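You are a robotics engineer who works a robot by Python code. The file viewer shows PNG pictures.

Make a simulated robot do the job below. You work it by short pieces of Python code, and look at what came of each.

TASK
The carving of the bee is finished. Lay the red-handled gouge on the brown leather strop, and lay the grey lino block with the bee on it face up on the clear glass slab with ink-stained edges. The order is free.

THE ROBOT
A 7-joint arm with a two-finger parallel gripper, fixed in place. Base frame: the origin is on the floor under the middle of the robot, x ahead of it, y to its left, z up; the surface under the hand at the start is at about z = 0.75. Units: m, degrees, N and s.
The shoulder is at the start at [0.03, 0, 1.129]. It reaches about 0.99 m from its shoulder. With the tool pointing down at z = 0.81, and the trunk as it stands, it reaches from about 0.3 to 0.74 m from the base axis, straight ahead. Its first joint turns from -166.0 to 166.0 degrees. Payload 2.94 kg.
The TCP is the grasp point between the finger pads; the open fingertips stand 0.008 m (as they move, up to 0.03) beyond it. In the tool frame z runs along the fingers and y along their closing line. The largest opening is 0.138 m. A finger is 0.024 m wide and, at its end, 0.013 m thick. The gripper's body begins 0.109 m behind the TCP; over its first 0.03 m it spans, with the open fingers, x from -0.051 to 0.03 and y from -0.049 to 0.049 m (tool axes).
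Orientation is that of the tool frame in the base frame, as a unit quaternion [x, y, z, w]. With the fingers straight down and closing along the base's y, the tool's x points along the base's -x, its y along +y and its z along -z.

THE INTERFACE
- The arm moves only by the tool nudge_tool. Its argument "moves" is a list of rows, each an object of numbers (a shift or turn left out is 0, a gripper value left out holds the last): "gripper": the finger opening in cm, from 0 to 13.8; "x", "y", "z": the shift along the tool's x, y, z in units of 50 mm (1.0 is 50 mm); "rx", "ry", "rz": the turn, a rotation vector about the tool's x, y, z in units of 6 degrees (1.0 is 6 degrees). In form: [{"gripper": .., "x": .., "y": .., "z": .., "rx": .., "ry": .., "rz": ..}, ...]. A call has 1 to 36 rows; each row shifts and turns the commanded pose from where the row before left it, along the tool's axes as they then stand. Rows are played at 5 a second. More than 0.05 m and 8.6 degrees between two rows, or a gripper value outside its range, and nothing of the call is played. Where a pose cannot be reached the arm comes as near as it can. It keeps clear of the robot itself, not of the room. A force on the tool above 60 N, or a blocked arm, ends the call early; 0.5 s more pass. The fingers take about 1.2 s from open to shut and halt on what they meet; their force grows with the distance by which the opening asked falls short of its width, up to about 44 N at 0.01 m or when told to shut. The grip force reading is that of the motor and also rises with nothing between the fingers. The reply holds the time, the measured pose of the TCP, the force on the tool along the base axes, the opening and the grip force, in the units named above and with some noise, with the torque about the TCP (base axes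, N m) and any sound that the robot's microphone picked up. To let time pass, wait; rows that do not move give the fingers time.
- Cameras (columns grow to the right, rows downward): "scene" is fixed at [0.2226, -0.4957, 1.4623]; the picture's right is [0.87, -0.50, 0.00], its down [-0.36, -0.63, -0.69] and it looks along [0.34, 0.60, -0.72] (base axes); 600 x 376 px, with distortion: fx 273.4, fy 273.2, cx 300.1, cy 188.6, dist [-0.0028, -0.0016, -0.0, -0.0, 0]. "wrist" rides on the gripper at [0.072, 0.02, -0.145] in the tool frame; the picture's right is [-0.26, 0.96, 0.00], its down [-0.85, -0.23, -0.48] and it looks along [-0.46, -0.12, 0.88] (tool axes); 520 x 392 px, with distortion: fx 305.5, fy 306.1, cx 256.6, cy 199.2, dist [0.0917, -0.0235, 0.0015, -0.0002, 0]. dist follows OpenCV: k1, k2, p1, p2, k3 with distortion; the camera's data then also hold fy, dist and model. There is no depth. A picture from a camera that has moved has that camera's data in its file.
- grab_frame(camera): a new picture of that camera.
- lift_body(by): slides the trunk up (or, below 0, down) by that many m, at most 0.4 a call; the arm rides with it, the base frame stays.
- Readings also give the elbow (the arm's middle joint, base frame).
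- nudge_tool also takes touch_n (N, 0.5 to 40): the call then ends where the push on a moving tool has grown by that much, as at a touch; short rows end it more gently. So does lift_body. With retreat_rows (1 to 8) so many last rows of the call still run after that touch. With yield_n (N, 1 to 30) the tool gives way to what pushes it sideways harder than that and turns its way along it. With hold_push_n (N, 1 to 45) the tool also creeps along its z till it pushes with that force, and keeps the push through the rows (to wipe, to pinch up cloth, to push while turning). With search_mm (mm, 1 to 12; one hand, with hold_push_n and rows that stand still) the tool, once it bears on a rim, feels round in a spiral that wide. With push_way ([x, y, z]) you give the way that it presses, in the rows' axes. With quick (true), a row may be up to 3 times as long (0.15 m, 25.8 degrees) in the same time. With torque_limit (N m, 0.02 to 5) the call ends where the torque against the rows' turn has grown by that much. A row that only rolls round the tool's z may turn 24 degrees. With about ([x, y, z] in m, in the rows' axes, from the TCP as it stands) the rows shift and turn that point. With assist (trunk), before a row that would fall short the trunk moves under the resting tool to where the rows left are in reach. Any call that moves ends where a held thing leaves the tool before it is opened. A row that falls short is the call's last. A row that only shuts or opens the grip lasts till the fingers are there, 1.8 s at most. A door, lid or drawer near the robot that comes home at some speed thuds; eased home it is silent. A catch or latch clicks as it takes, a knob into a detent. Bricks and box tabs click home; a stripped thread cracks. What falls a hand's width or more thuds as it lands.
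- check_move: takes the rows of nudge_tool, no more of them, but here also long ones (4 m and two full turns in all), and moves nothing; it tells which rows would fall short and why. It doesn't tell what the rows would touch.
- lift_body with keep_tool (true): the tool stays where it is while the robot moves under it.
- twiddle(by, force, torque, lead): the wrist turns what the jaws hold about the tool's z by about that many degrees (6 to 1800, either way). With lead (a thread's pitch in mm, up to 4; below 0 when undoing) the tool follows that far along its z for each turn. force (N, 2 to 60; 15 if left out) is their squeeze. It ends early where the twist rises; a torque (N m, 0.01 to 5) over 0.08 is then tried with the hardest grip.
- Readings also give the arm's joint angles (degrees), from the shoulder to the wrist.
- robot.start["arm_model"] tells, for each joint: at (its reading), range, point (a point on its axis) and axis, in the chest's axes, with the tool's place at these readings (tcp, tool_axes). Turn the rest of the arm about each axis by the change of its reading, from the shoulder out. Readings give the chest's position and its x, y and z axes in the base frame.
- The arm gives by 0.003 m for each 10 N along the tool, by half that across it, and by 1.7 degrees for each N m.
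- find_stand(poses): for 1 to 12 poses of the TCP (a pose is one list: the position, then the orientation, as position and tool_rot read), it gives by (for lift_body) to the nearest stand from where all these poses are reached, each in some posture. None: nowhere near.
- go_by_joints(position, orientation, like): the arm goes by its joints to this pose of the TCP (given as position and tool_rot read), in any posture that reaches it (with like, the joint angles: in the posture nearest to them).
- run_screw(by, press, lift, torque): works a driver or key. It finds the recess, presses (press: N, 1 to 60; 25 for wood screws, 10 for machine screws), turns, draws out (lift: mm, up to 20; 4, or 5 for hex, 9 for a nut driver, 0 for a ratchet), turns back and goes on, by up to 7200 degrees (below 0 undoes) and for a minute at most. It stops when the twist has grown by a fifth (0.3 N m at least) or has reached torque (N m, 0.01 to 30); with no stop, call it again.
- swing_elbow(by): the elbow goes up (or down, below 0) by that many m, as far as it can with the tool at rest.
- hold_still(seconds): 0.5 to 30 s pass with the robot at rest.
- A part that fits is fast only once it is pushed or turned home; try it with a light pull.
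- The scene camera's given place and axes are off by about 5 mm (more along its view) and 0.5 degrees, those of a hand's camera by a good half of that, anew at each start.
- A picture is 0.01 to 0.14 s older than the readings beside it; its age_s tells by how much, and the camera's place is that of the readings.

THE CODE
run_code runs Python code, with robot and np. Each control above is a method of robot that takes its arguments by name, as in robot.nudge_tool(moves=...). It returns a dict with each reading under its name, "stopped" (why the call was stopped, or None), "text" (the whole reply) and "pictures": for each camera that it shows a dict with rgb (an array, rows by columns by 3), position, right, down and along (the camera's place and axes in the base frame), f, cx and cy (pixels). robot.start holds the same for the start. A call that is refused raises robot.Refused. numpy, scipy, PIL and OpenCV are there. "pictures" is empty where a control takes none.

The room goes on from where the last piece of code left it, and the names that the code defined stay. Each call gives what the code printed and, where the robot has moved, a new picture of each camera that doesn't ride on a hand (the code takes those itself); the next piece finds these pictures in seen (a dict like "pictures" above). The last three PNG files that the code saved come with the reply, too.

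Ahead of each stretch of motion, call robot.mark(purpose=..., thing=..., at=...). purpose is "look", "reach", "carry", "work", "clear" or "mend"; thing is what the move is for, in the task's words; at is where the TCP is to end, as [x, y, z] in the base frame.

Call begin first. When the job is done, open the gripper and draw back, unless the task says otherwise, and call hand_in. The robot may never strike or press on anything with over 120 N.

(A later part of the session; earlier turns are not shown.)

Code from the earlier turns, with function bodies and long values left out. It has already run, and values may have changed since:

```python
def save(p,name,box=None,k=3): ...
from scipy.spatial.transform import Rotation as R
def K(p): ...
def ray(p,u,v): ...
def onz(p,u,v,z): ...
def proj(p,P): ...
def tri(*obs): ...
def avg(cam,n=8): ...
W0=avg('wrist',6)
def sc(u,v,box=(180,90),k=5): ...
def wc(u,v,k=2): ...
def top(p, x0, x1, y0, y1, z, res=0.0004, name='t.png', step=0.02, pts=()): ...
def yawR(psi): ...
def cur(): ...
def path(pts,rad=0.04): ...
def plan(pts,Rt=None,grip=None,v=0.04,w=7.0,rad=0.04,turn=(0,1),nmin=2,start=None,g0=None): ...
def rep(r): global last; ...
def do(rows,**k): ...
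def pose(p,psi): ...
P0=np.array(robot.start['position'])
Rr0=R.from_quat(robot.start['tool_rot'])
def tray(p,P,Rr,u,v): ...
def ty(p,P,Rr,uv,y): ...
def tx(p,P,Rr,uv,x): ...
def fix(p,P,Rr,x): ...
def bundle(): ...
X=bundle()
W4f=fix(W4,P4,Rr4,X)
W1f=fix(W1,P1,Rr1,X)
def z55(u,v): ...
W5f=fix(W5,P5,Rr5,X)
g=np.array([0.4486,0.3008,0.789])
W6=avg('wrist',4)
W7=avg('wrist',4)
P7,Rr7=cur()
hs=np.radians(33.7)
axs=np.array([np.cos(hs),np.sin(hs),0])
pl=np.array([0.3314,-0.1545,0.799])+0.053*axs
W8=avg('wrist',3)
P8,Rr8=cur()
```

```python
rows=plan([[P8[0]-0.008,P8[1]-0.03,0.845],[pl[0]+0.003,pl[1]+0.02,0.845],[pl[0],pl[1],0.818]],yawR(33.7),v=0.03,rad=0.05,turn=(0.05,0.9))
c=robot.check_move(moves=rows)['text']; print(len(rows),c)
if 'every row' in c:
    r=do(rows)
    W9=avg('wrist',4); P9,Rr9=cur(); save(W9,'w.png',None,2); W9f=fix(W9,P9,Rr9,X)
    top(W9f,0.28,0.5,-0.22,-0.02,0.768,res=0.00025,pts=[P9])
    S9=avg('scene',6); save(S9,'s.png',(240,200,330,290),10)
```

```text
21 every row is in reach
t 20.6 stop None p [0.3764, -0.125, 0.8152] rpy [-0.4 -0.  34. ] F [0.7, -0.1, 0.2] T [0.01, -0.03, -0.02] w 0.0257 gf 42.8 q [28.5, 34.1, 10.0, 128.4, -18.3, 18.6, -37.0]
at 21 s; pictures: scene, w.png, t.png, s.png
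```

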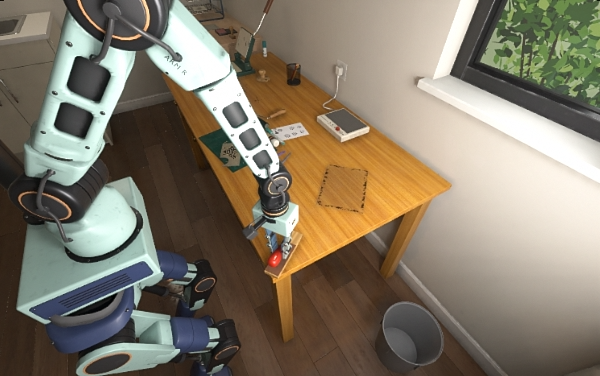

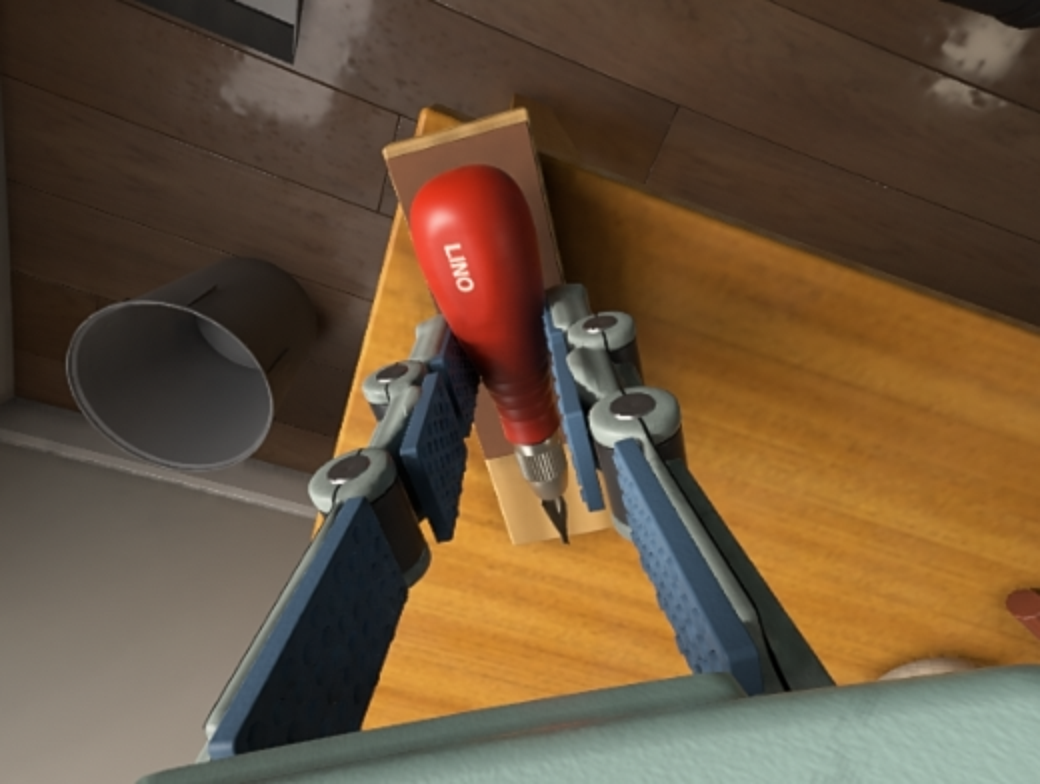

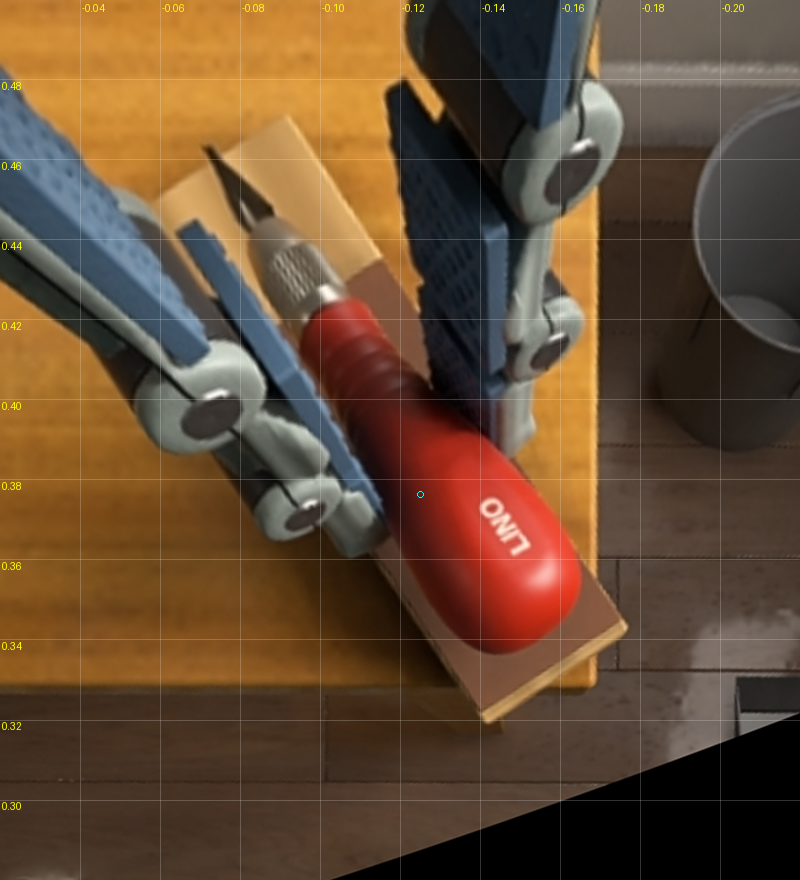

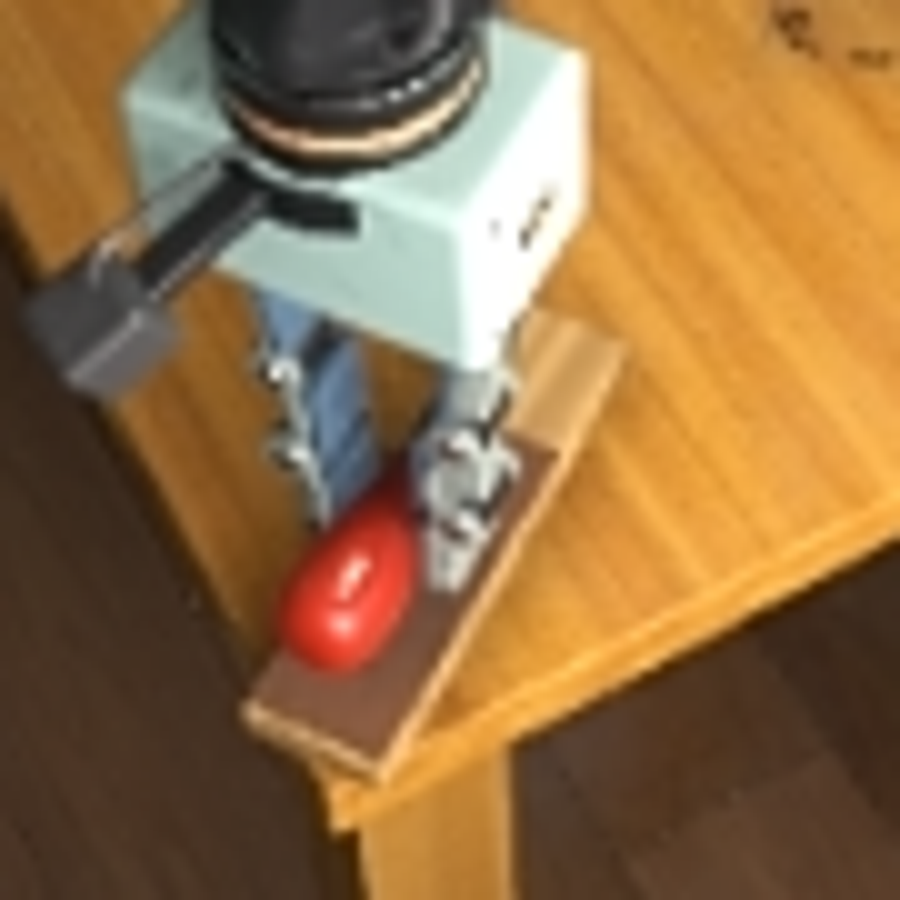

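```python
def tz(p,P,Rr,uv,z):
    o,d=tray(p,P,Rr,*wc(*uv)); return o+d*(z-o[2])/d[2]
print('gouge',tz(W9f,P9,Rr9,(474,220),.016),tz(W9f,P9,Rr9,(543,468),.021))
print('leather',[tz(W9f,P9,Rr9,a,P9[2]-.7675) for a in [(386,160),(528,120),(486,459)]])
Rt=yawR(33.5)*R.from_euler('y',1.4,degrees=True)
e=np.array([0.3776,-0.1278,0.804])
robot.mark(purpose='carry',thing='red-handled gouge',at=[e[0],e[1],0.798])
rows=plan([e],Rt,v=0.005)
d=Rt.inv().apply([0,0,-0.0015])/0.05
rows+=[dict(x=float(d[0]),y=float(d[1]),z=float(d[2]))]*9
r=do(rows,touch_n=2.0)
W10=avg('wrist',4); P10,Rr10=cur(); save(W10,'w.png',None,2)
```

```text
gouge [ 0.0372 -0.0005  0.016 ] [-0.0458 -0.0016  0.021 ]
leather [array([ 0.0537, -0.0241,  0.0477]), array([0.0535, 0.0187, 0.0477]), array([-0.0547, -0.0246,  0.0477])]
t 23.3 stop stopped in row 11: the force on the tool changed by as much as was asked; the commanded pose now lies on the row's line, as far along as the tool got p [0.3799, -0.126, 0.7974] rpy [ 0.4  0.8 33.6] F [0.2, -0.8, 1.1] T [-0.03, 0.02, 0.0] w 0.0257 gf 43.0 q [27.2, 37.5, 8.6, 126.6, -18.8, 18.0, -36.1]
at 23 s; pictures: scene, w.png
```

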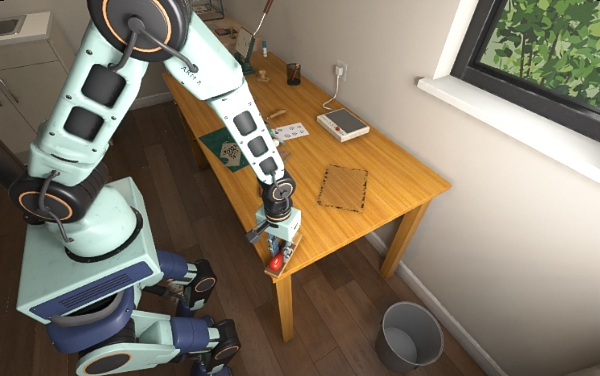

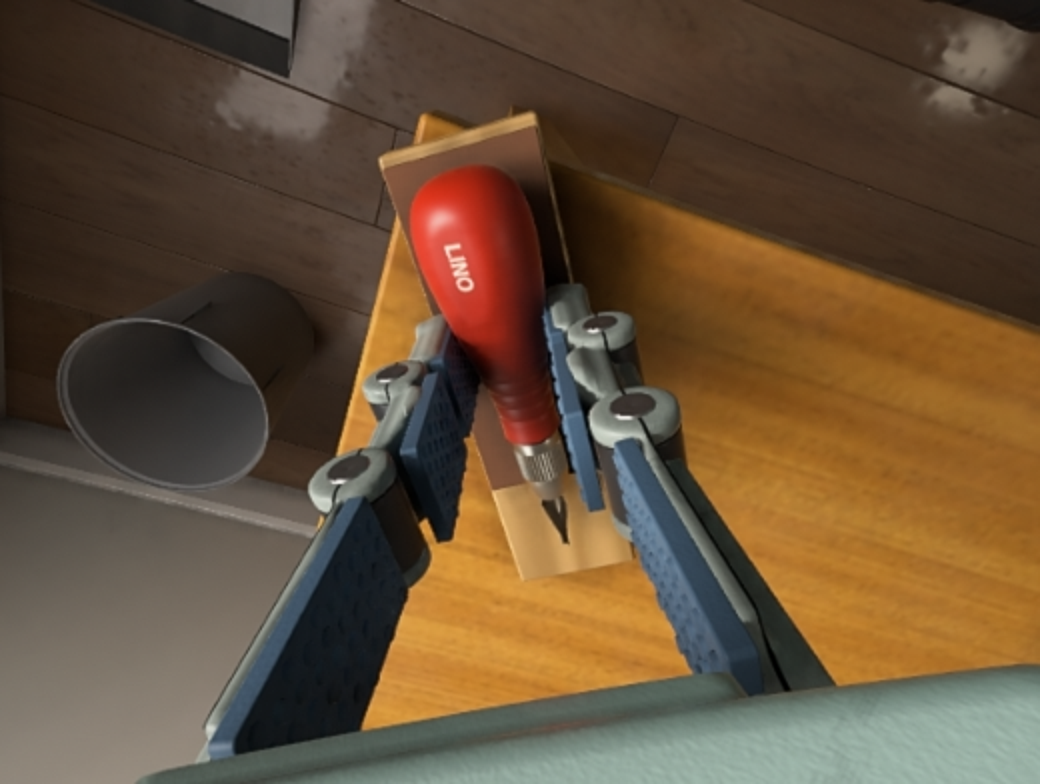

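```python
robot.mark(purpose='clear',thing='red-handled gouge',at=P10.tolist())
r=do([dict(gripper=x) for x in (1.8,2.3,2.7,3.1,3.6,4.2)])
W11=avg('wrist',4); P11,Rr11=cur(); save(W11,'w.png',None,2)
```

```text
t 25.5 stop None p [0.3798, -0.1259, 0.7974] rpy [ 0.4  0.8 33.6] F [-0.8, -0.6, -0.1] T [-0.01, 0.01, 0.03] w 0.0423 gf 0.0 q [27.2, 37.5, 8.5, 126.5, -18.8, 18.0, -36.0]
at 26 s; pictures: scene, w.png
```

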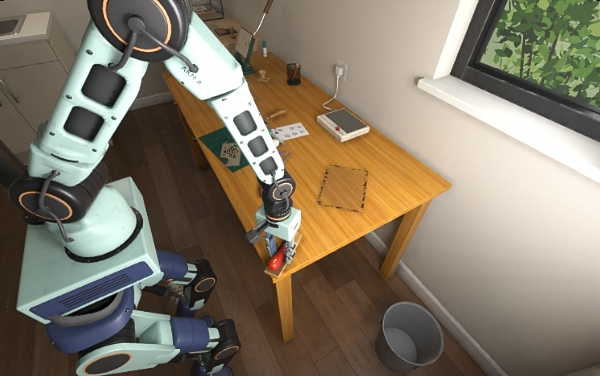

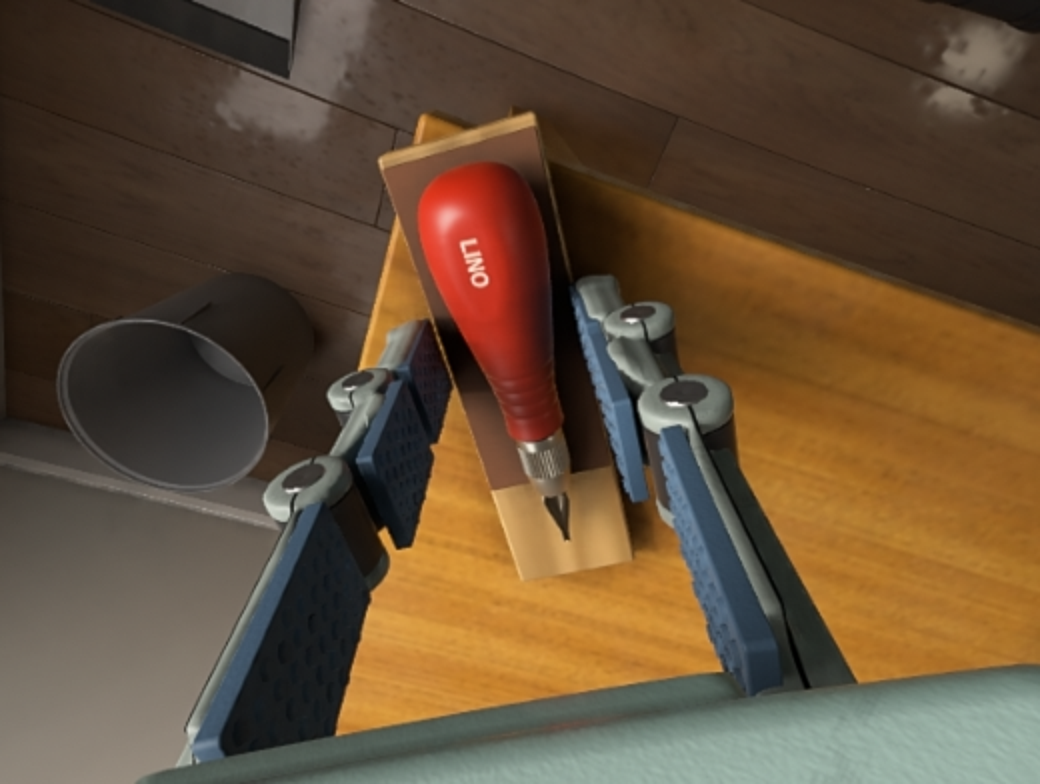

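```python
import time; time.sleep(1.5)
W12=avg('wrist',4)
def redc(p):
    im=p['rgb'].astype(float); m=(im[...,0]>3*im[...,1])&(im[...,0]>60); m[:, :195]=0; m[:,290:]=0; return np.argwhere(m).mean(0),m.sum()
print(redc(W10),redc(W11),redc(W12))
W8f=fix(W8,P8,Rr8,X); W7f=fix(W7,P7,Rr7,X)
print('far-left',tri((W4f,*wc(946,629)),(W8f,*wc(832,610)),(W7f,*wc(867,669))))
print('notch',tri((W4f,*wc(921,506)),(W8f,*wc(847,428)),(W7f,*wc(889,474))))
print('far-right',tri((W1f,*wc(627,577)),(W5f,*wc(623,609)),(W8f,*wc(642,630))))
print('near-right',tri((W1f,*wc(575,328)),(W4f,*wc(730,478))))
print('mat',tri((W1f,*wc(610,233)),(W4f,*wc(753,400)),(W7f,*wc(686,230))))
top(W4f,0.35,0.53,0.31,0.52,0.758,res=0.0002,name='t.png',step=0.01)
top(W8f,0.35,0.53,0.31,0.52,0.758,res=0.0002,name='t2.png',step=0.01)
save(W7,'w.png',(310,140,460,260),7)
```

```text
(array([136.4275, 244.7219]), np.int64(3944)) (array([138.2556, 247.4652]), np.int64(4531)) (array([138.3358, 247.4534]), np.int64(4539))
far-left (array([0.4197, 0.506 , 0.7511]), [0.001, 0.0005, 0.0005])
notch (array([0.3769, 0.419 , 0.7508]), [0.0006, 0.0005, 0.0003])
far-right (array([0.4918, 0.4588, 0.7599]), [0.0011, 0.0004, 0.0009])
near-right (array([0.4259, 0.3266, 0.757 ]), [0.0002, 0.0002])
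mat (array([0.391 , 0.3061, 0.7483]), [0.0011, 0.0004, 0.0011])
at 26 s; pictures: t.png, t2.png, w.png
```

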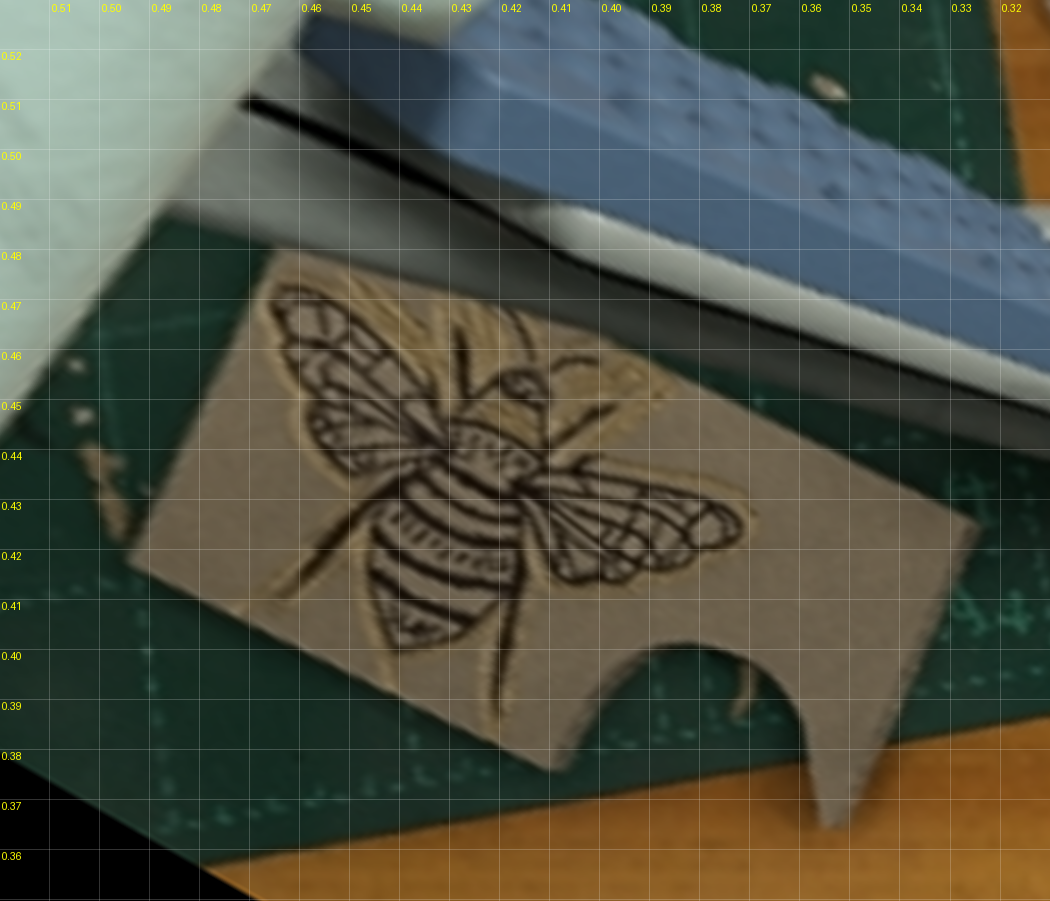

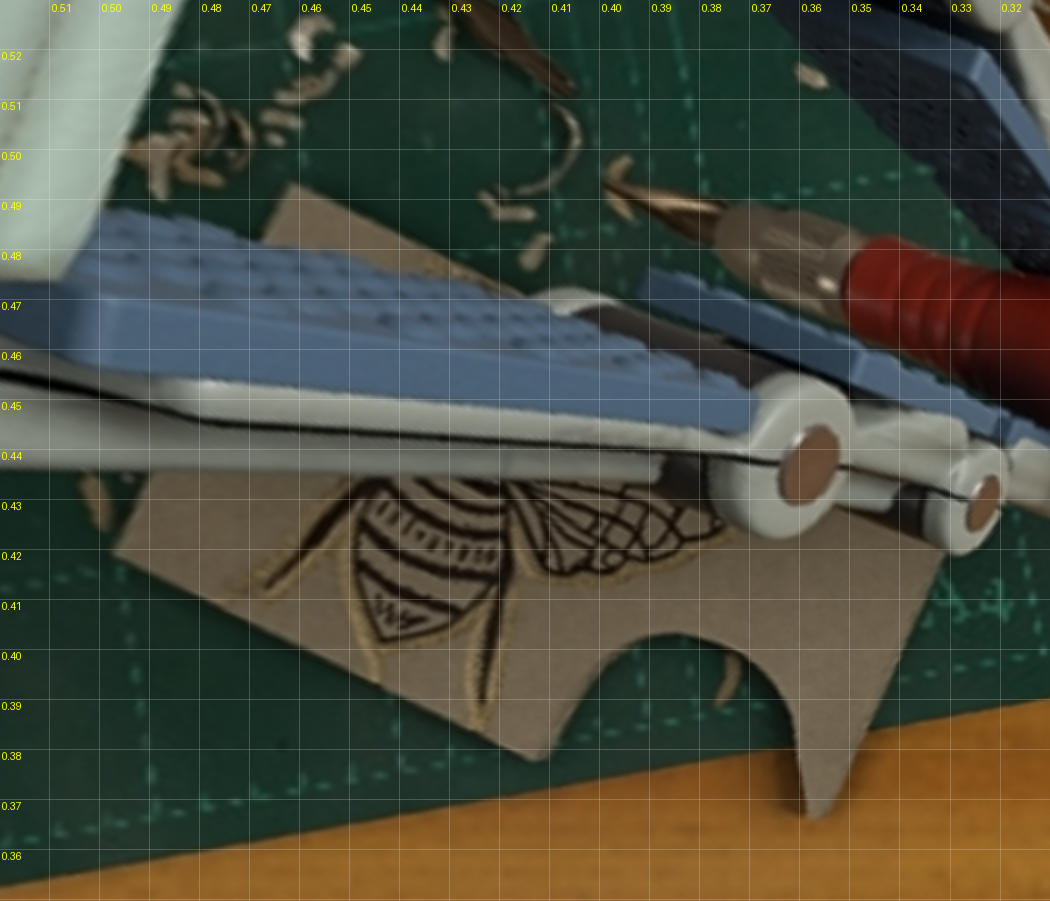

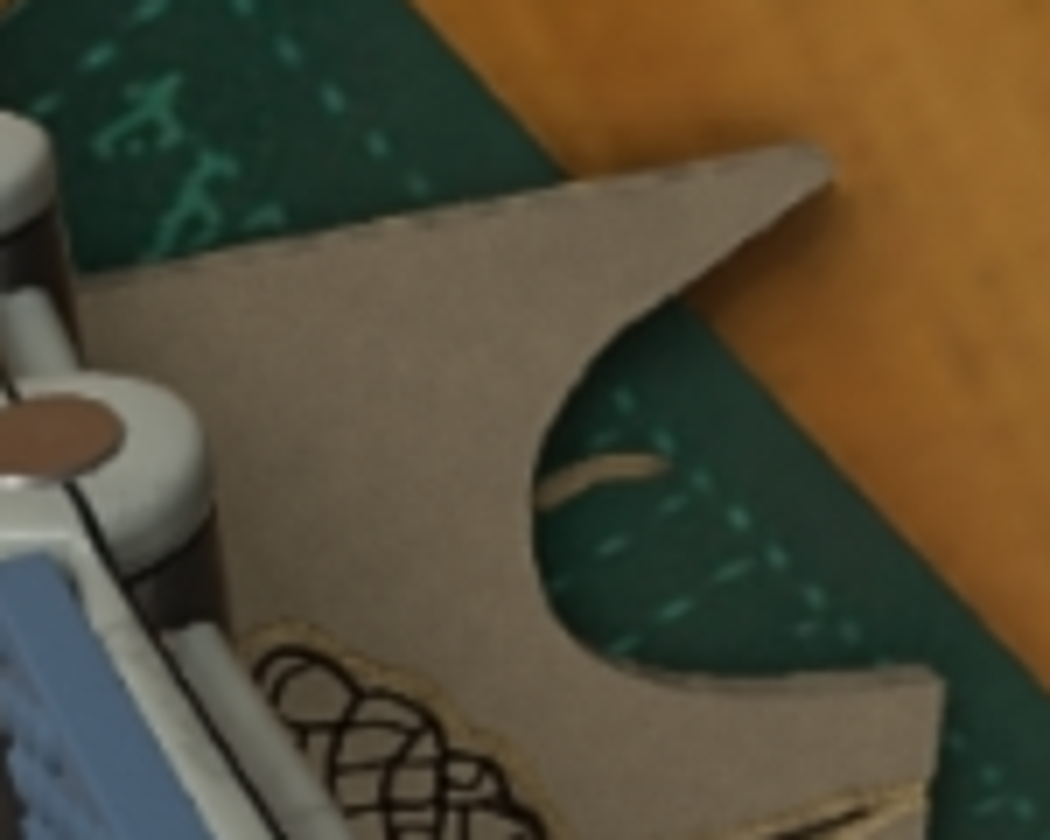

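```python
gl=np.array([0.4262,0.4191,0.805])
rows=plan([[P11[0],P11[1],0.875],[gl[0],gl[1],0.865],gl],yawR(63.6),grip=9.6,v=0.044,rad=0.045,turn=(0.1,0.9))
c=robot.check_move(moves=rows)['text']; print(len(rows),c)
if 'every row' in c:
    robot.mark(purpose='reach',thing='grey lino block with the bee',at=[gl[0],gl[1],0.777])
    r=do(rows)
    W13=avg('wrist',6); P13,Rr13=cur(); save(W13,'w.png',None,2); W13f=fix(W13,P13,Rr13,X)
    top(W13f,0.34,0.53,0.31,0.52,0.757,res=0.0002,pts=[P13],step=0.01)
    S13=avg('scene',6); save(S13,'s.png',(240,200,330,290),8)
```

```text
21 every row is in reach
t 30.1 stop None p [0.4263, 0.4168, 0.8014] rpy [ 0.3  0.5 63.5] F [-0.7, -0.3, -0.2] T [0.02, 0.0, -0.01] w 0.0952 gf 0.1 q [-34.2, 56.7, 19.0, 82.1, -22.3, 45.6, -2.5]
at 30 s; pictures: scene, w.png, t.png, s.png
```

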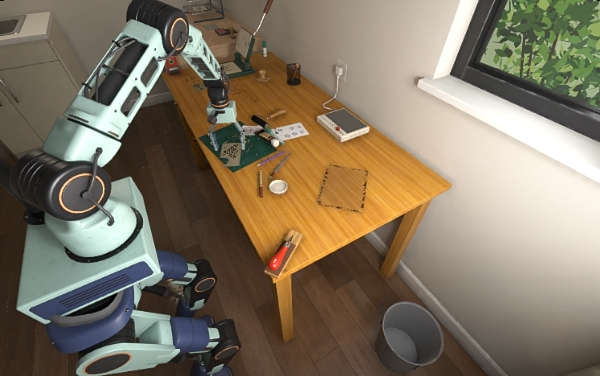

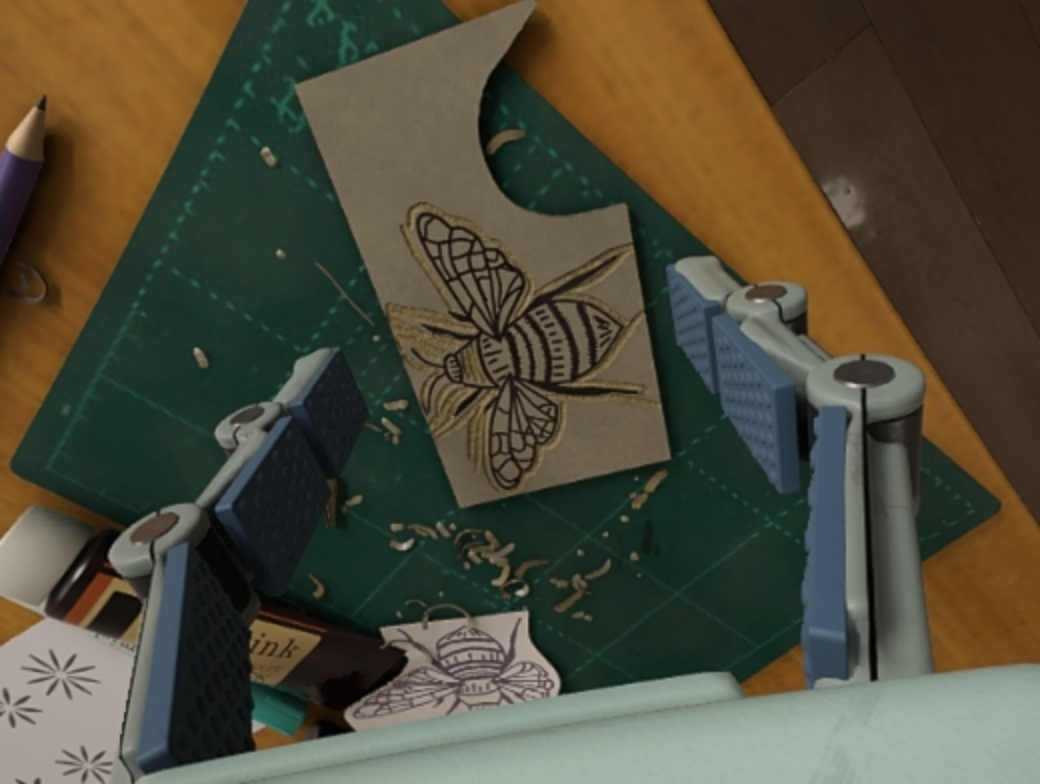

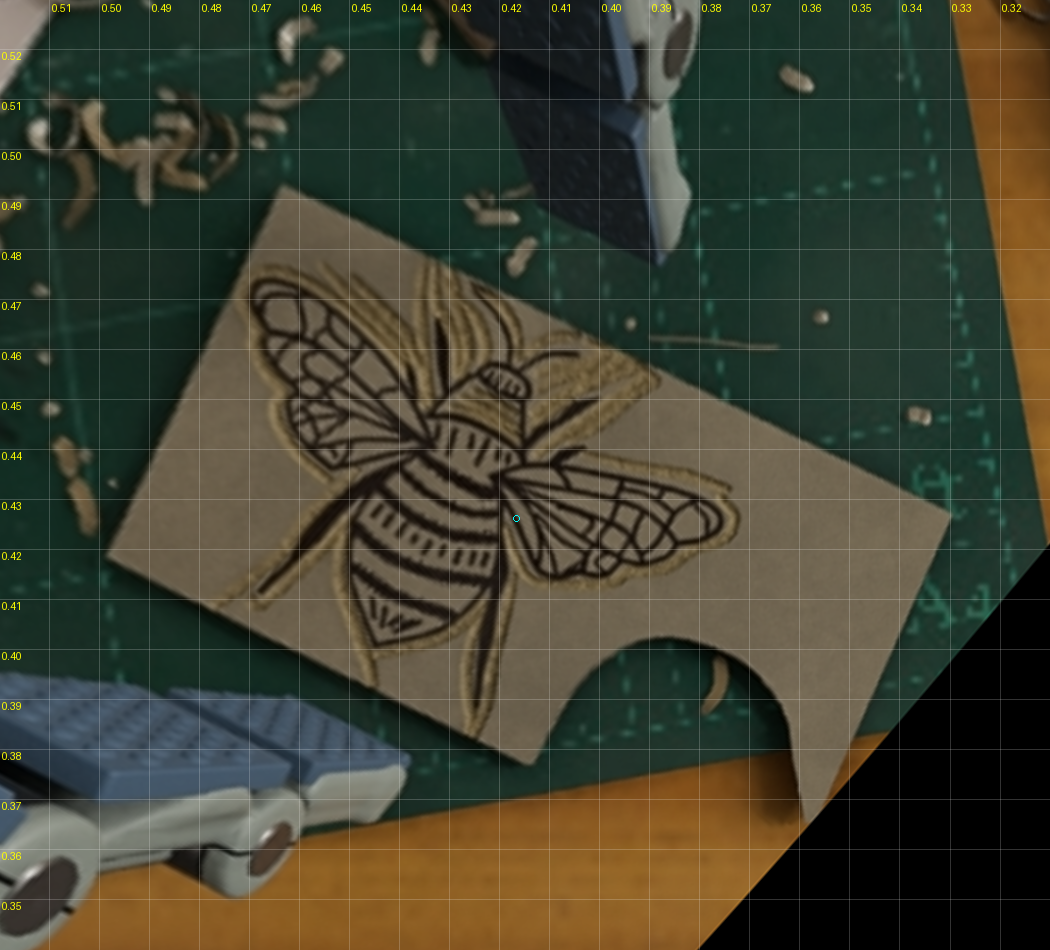

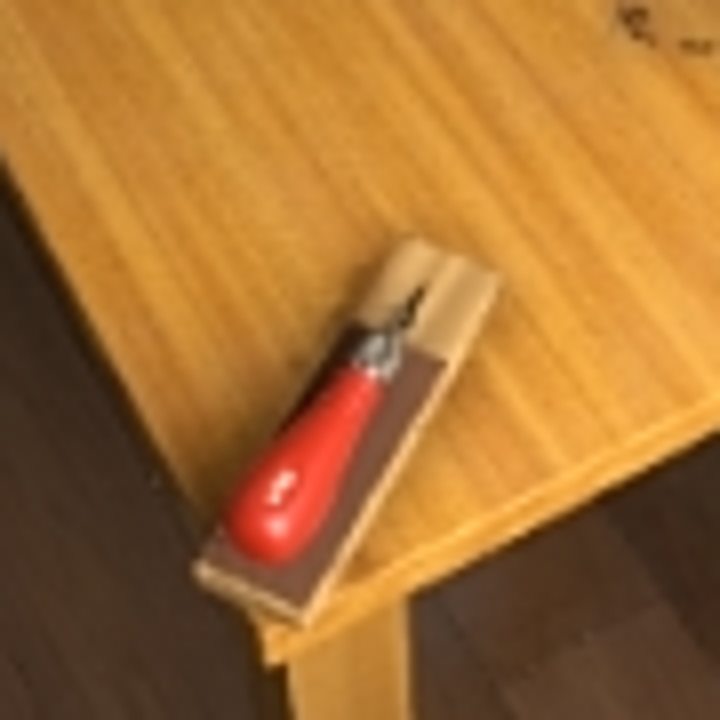

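```python
zz=P13[2]-0.757
Cn=[tz(W13f,P13,Rr13,a,zz) for a in [(294,86),(461,507),(670,459),(626,204)]]
print(Cn)
Cw=[onz(W13f,*wc(*a),0.757) for a in [(294,86),(461,507),(670,459),(626,204)]]; print(Cw)
print('headings',np.degrees(np.arctan2(*(Cw[1]-Cw[0])[[1,0]])),np.degrees(np.arctan2(*(Cw[2]-Cw[3])[[1,0]])))
# distal joint discs: symmetric pair gives y and z
W0f=fix(W0,P0,Rr0,X)
for w_,l,rr in [(95.2,(247,417),(765,292)),(64.6,(313,393),(687,301)),(52.1,(338,385),(660,308)),(42.3,(358,380),(640,312)),(34,(372,377),(621,317)),(22.9,(394,372),(596,324))]:
    o,d1=tray(W13f,P13,Rr13,*wc(*l)); o,d2=tray(W13f,P13,Rr13,*wc(*rr))
    print(w_,[o+d*(0.0135-o[0])/d[0] for d in (d1,d2)])
print([tx(W13f,P13,Rr13,a,.011) for a in [(339,348),(668,268)]])
```

```text
[array([ 0.0769, -0.0398,  0.0444]), array([-0.0725, -0.0388,  0.0444]), array([-0.0707,  0.043 ,  0.0444]), array([0.024 , 0.0427, 0.0444])]
[array([0.4273, 0.3299, 0.757 ]), array([0.4925, 0.4637, 0.757 ]), array([0.419 , 0.4988, 0.757 ]), array([0.377 , 0.4143, 0.757 ])]
headings 64.04760235730144 63.58452429848127
95.2 [array([ 0.0135, -0.0592, -0.0204]), array([ 0.0135,  0.0599, -0.0205])]
64.6 [array([ 0.0135, -0.0445, -0.0156]), array([ 0.0135,  0.0451, -0.015 ])]
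52.1 [array([ 0.0135, -0.0385, -0.0144]), array([ 0.0135,  0.0391, -0.0152])]
42.3 [array([ 0.0135, -0.0334, -0.0142]), array([ 0.0135,  0.0347, -0.0146])]
34 [array([ 0.0135, -0.0298, -0.0145]), array([ 0.0135,  0.0304, -0.0148])]
22.9 [array([ 0.0135, -0.0243, -0.0146]), array([ 0.0135,  0.0246, -0.0153])]
[array([ 0.011 , -0.0482,  0.019 ]), array([0.011 , 0.0475, 0.0167])]
at 30 s; pictures: none, as the robot has not moved
```

```python
c=P13+Rr13.apply([-0.006,0.0018,zz]); print(c)
Rt=yawR(63.8)
e=np.array([c[0],c[1],0.783])
rows=plan([e],Rt,grip=9.2,v=0.005)
rows+=[dict(z=0.03)]*8
robot.mark(purpose='reach',thing='grey lino block with the bee',at=[float(c[0]),float(c[1]),0.7765])
r=do(rows,touch_n=3.0)
W14=avg('wrist',4); P14,Rr14=cur(); save(W14,'w.png',None,2)
```

```text
[0.427  0.4227 0.757 ]
t 33.2 stop stopped in row 13: the force on the tool changed by as much as was asked; the commanded pose now lies on the row's line, as far along as the tool got p [0.4279, 0.4223, 0.7772] rpy [-0.3 -0.2 63.9] F [0.2, -0.2, 0.2] T [0.0, 0.02, 0.04] w 0.092 gf 0.1 q [-35.5, 59.7, 17.9, 80.8, -23.3, 42.9, -1.7]
at 33 s; pictures: scene, w.png
```

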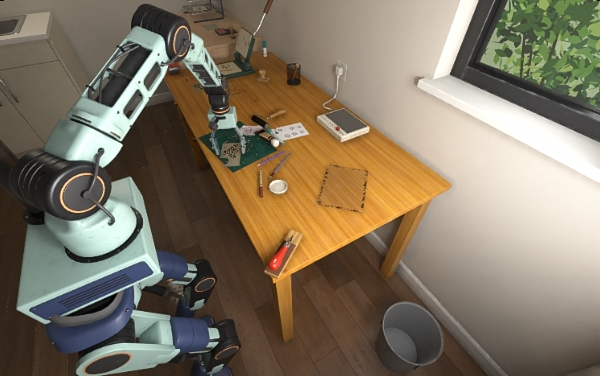

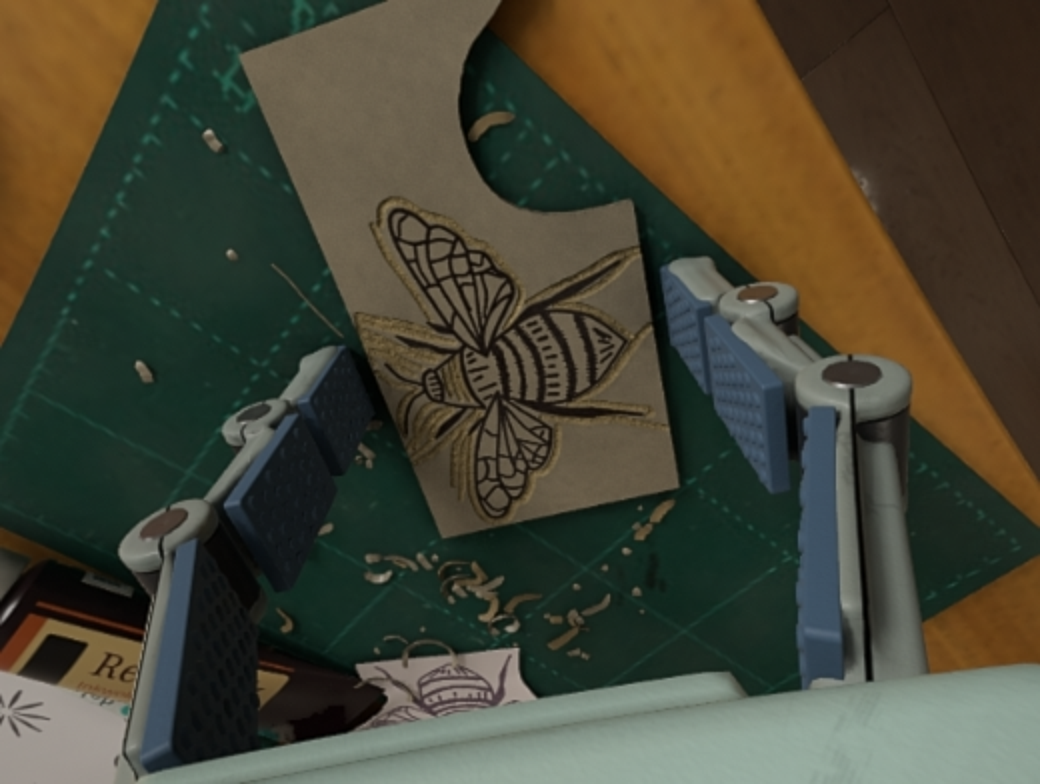

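```python
r=do([dict(gripper=8.8,z=-0.008),dict(gripper=8.4,z=-0.01),dict(gripper=8.0),dict(gripper=7.6),dict(gripper=7.2),dict(gripper=7.2),dict(gripper=7.2)])
W15=avg('wrist',4); P15,Rr15=cur(); save(W15,'w.png',None,2)
```

```text
t 35.5 stop None p [0.4261, 0.4235, 0.7783] rpy [-0.3 -0.2 63.9] F [-0.7, 0.6, 3.1] T [-0.01, 0.0, 0.01] w 0.0828 gf 42.5 q [-35.5, 59.5, 18.0, 80.9, -23.2, 43.1, -1.7]
at 36 s; pictures: scene, w.png
```

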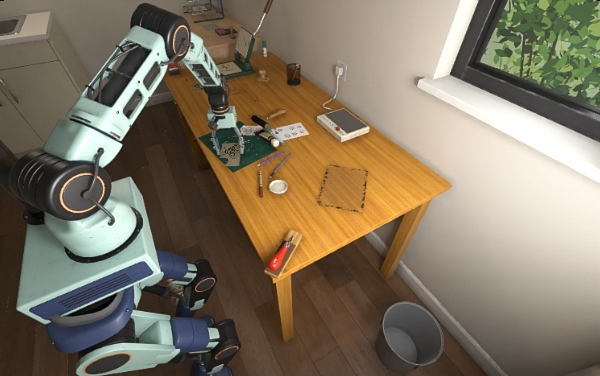

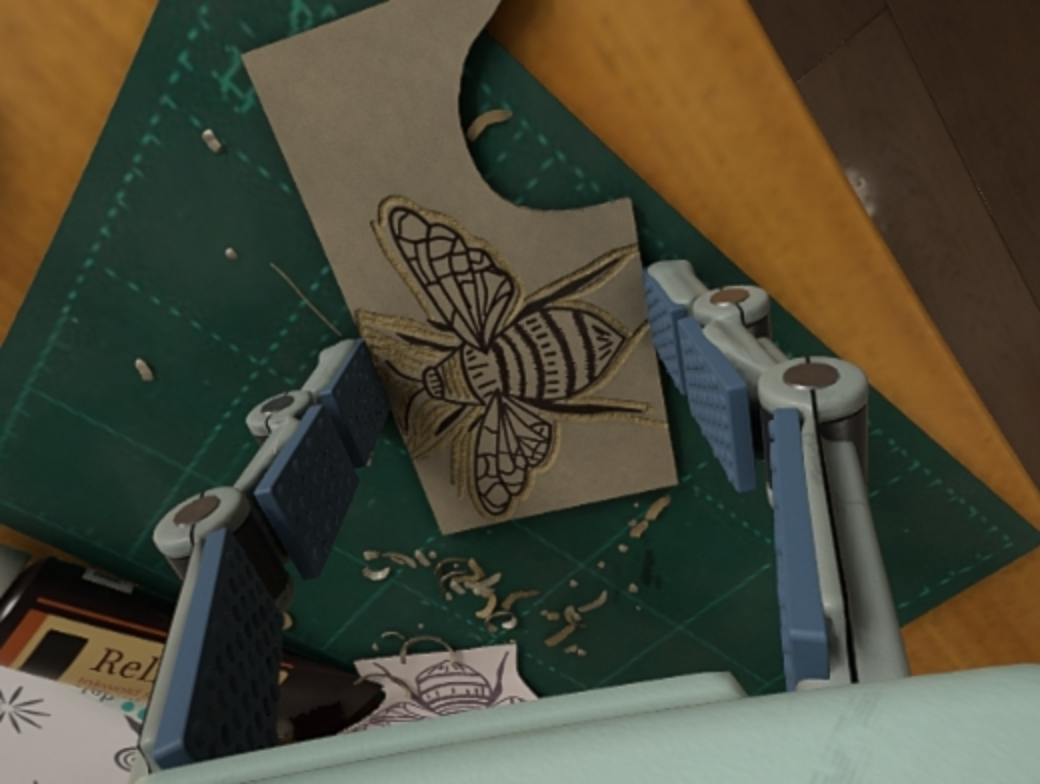

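```python
pg=np.array([0.710,0.022,0.782])
robot.mark(purpose='carry',thing='grey lino block with the bee',at=pg.tolist())
r=do(plan([P15+[0,0,0.03]],v=0.009))
W16=avg('wrist',4); P16,Rr16=cur(); save(W16,'w.png',None,2)
rows=plan([[P16[0]+0.008,P16[1]-0.012,0.845],[pg[0]-0.015,pg[1]+0.02,0.845],[pg[0],pg[1],0.803]],yawR(45.2),v=0.03,rad=0.05,turn=(0.05,0.9))
print(len(rows),robot.check_move(moves=rows+[dict(z=0.5)])['text'])
```

```text
t 36.8 stop None p [0.4266, 0.4237, 0.8081] rpy [-0.3 -0.2 63.9] F [-0.5, -0.3, -0.2] T [0.01, 0.02, 0.0] w 0.0828 gf 41.9 q [-34.9, 56.2, 18.8, 81.9, -22.4, 45.3, -2.2]
25 every row is in reach
at 37 s; pictures: scene, w.png
```

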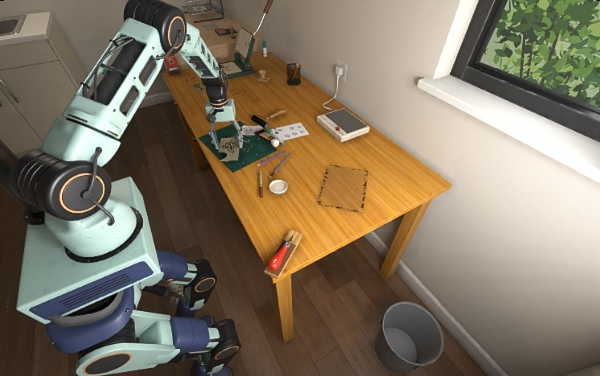

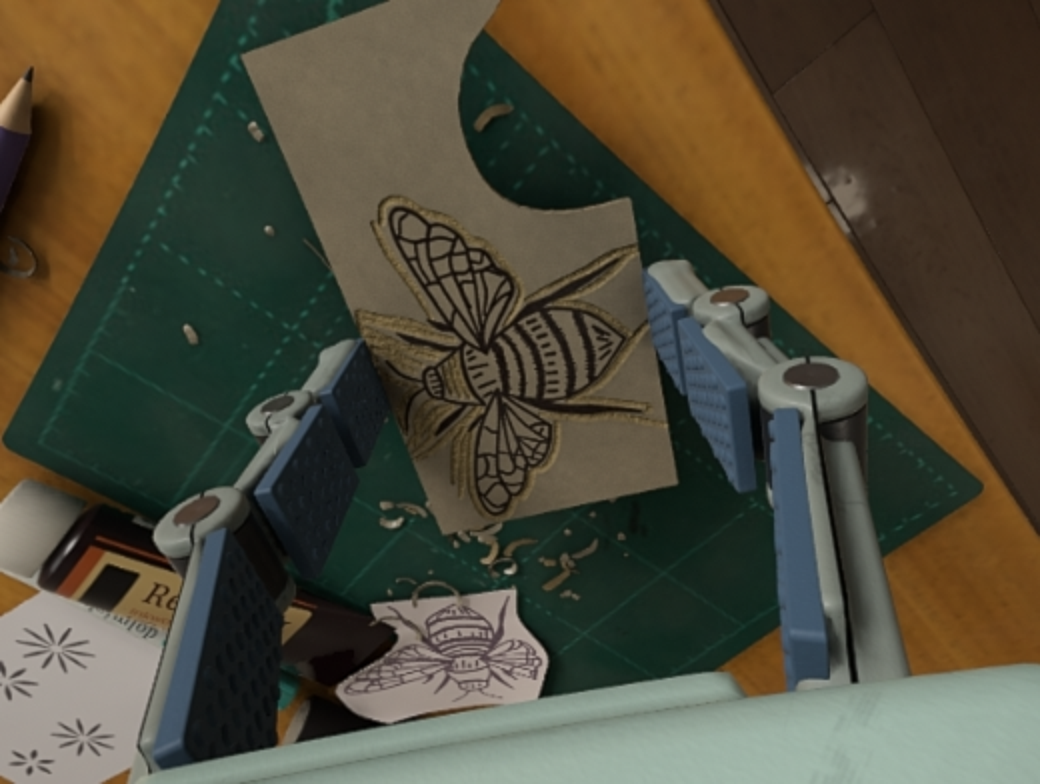

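```python
r=do(rows)
W17=avg('wrist',4); P17,Rr17=cur(); save(W17,'w.png',None,2); W17f=fix(W17,P17,Rr17,X)
top(W17f,0.55,0.87,-0.14,0.18,0.757,res=0.0004,pts=[P17])
```

```text
t 42.3 stop None p [0.7109, 0.0228, 0.8011] rpy [ 0.   0.  45.2] F [-0.6, 0.5, -0.6] T [0.0, 0.02, -0.02] w 0.0828 gf 42.3 q [3.9, 73.5, 15.5, 44.4, -16.5, 63.7, -37.0]
at 42 s; pictures: scene, w.png, t.png
```

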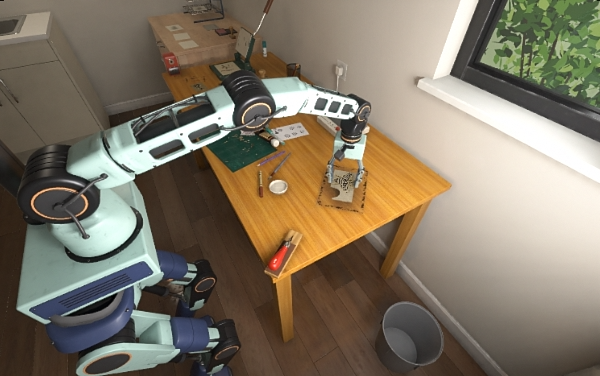

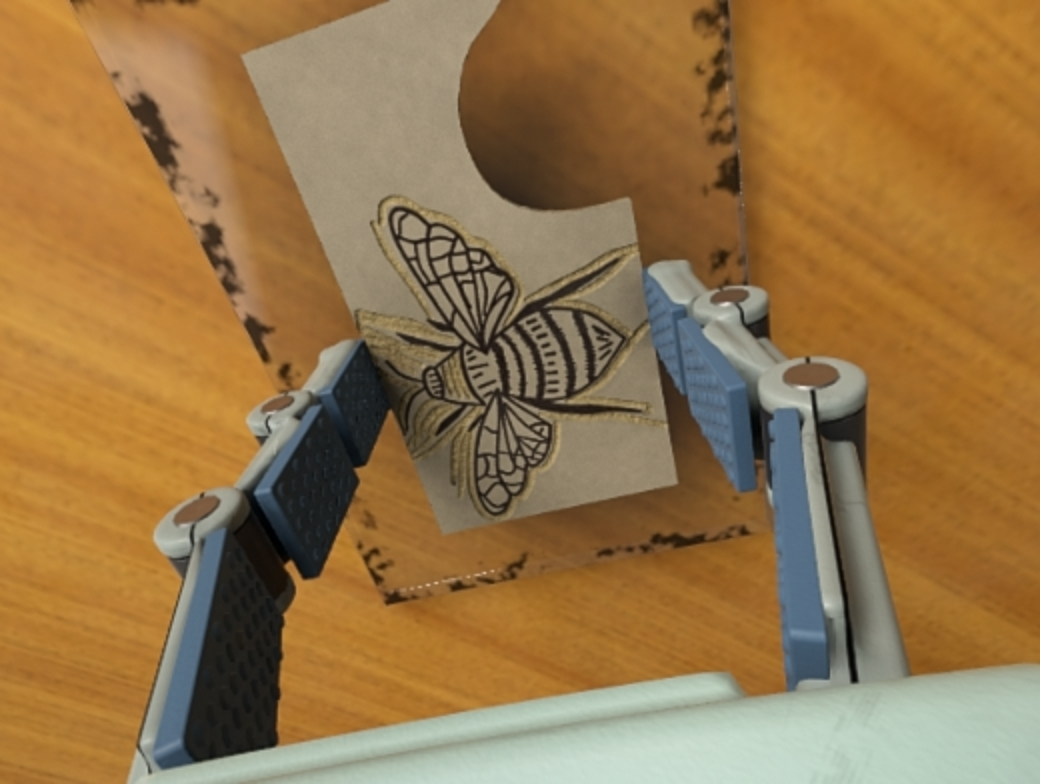

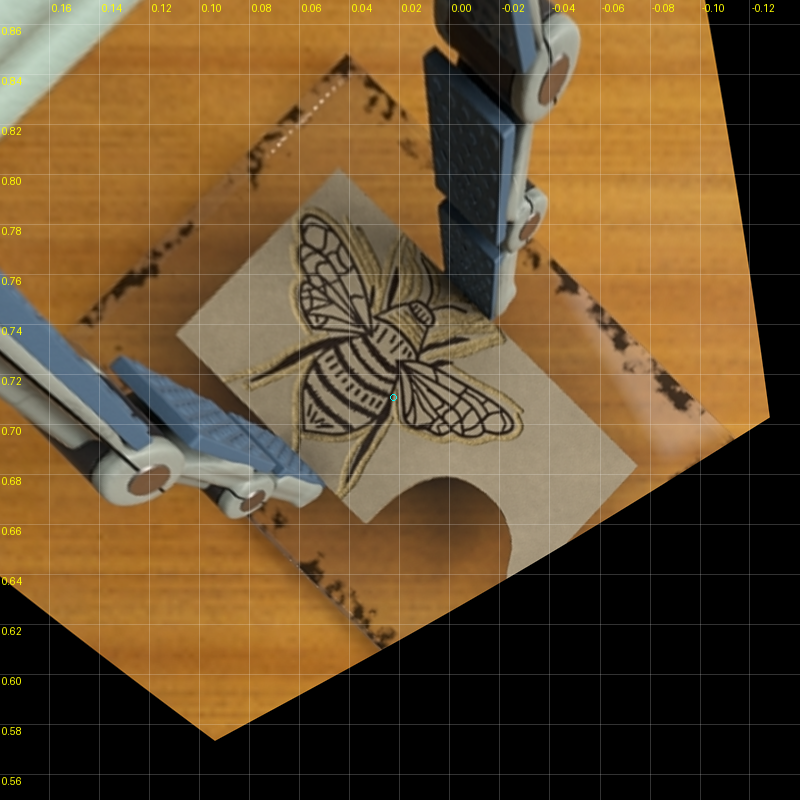

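```python
e=np.array([0.715,0.024,0.789])
robot.mark(purpose='carry',thing='grey lino block with the bee',at=[0.715,0.024,0.782])
rows=plan([e],v=0.005)+[dict(z=0.03)]*9
r=do(rows,touch_n=2.5)
W18=avg('wrist',4); P18,Rr18=cur(); save(W18,'w.png',None,2)
```

```text
t 44.6 stop stopped in row 9: the force on the tool changed by as much as was asked; the commanded pose now lies on the row's line, as far along as the tool got p [0.7134, 0.0234, 0.7851] rpy [-0.  -0.1 44.9] F [-0.3, 0.6, 0.6] T [0.0, -0.07, -0.02] w 0.0828 gf 42.7 q [3.4, 76.3, 15.3, 41.4, -16.5, 63.7, -37.3]
at 45 s; pictures: scene, w.png
```

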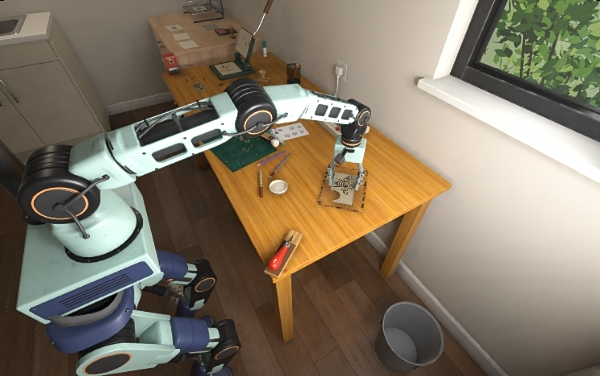

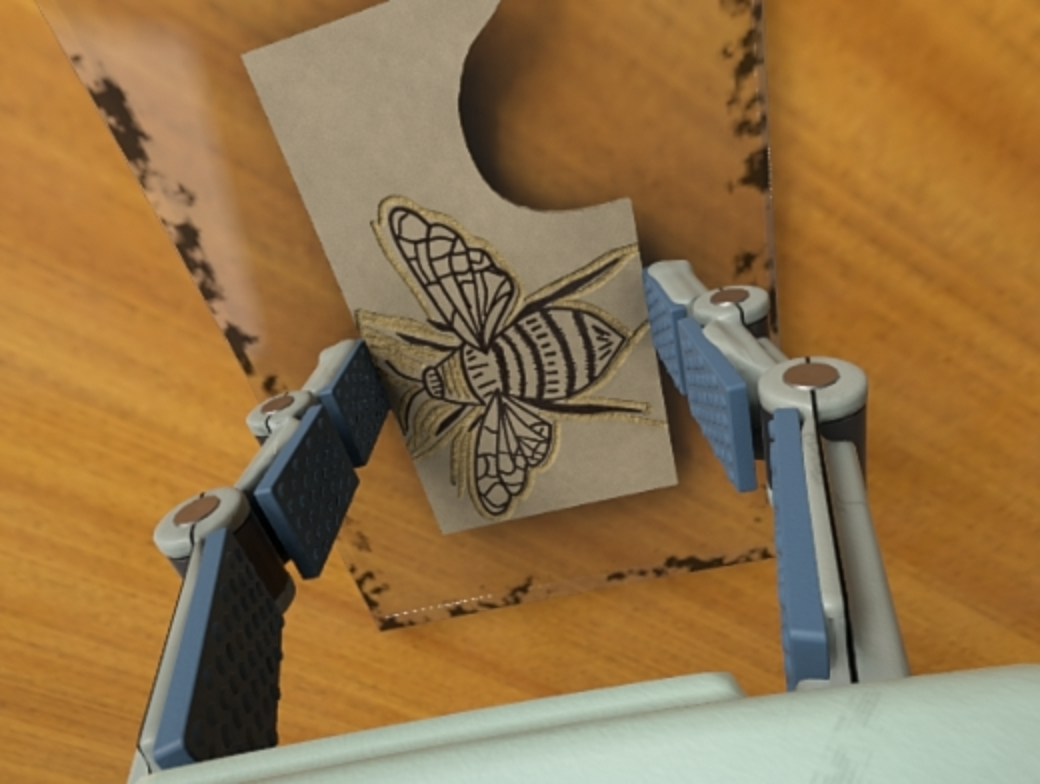

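```python
end=[0.66,0.04,0.93]
robot.mark(purpose='clear',thing='grey lino block with the bee',at=end)
rows=[dict(gripper=x) for x in (7.9,8.5,9.3,10.2,10.6)]+plan([P18+[0,0,0.07],end],v=0.035,rad=0.04)
c=robot.check_move(moves=rows)['text']; print(c)
if 'every row' in c:
    r=do(rows); print(r['text'])
    W19=avg('wrist',4); save(W19,'w.png',None,2)
    S19=avg('scene',8); save(S19,'s.png',(180,90,400,290),5)
```

```text
every row is in reach
t 47.7 stop None p [0.6611, 0.0388, 0.9297] rpy [-0.1 -0.2 44.9] F [-0.2, -0.3, 0.1] T [0.01, 0.01, -0.02] w 0.1062 gf 0.1 q [5.3, 52.2, 16.5, 65.2, -14.4, 64.2, -33.7]
time_s: 47.7
position: [0.6611, 0.0388, 0.9297]
tool_rot: [-0.382, 0.924, 0.0, 0.002]
contact_force: [-0.2, -0.3, 0.1]
torque: [0.01, 0.01, -0.02]
width: 0.1062
gripper_force: 0.1
joint angles: [5.3, 52.2, 16.5, 65.2, -14.4, 64.2, -33.7]
elbow: [0.3325, -0.0194, 1.3222]
joints allow a turn about the tool's z of: [230.0, -150.0]
trunk travel left (down, up): [-0.349, 0.104]
chest position: [-0.0001, 0.0003, 1.1277]
chest axes: [[1.0, 0.0, -0.0002], [0.0, 1.0, 0.0], [0.0002, 0.0, 1.0]]
at 48 s; pictures: scene, w.png, s.png
```

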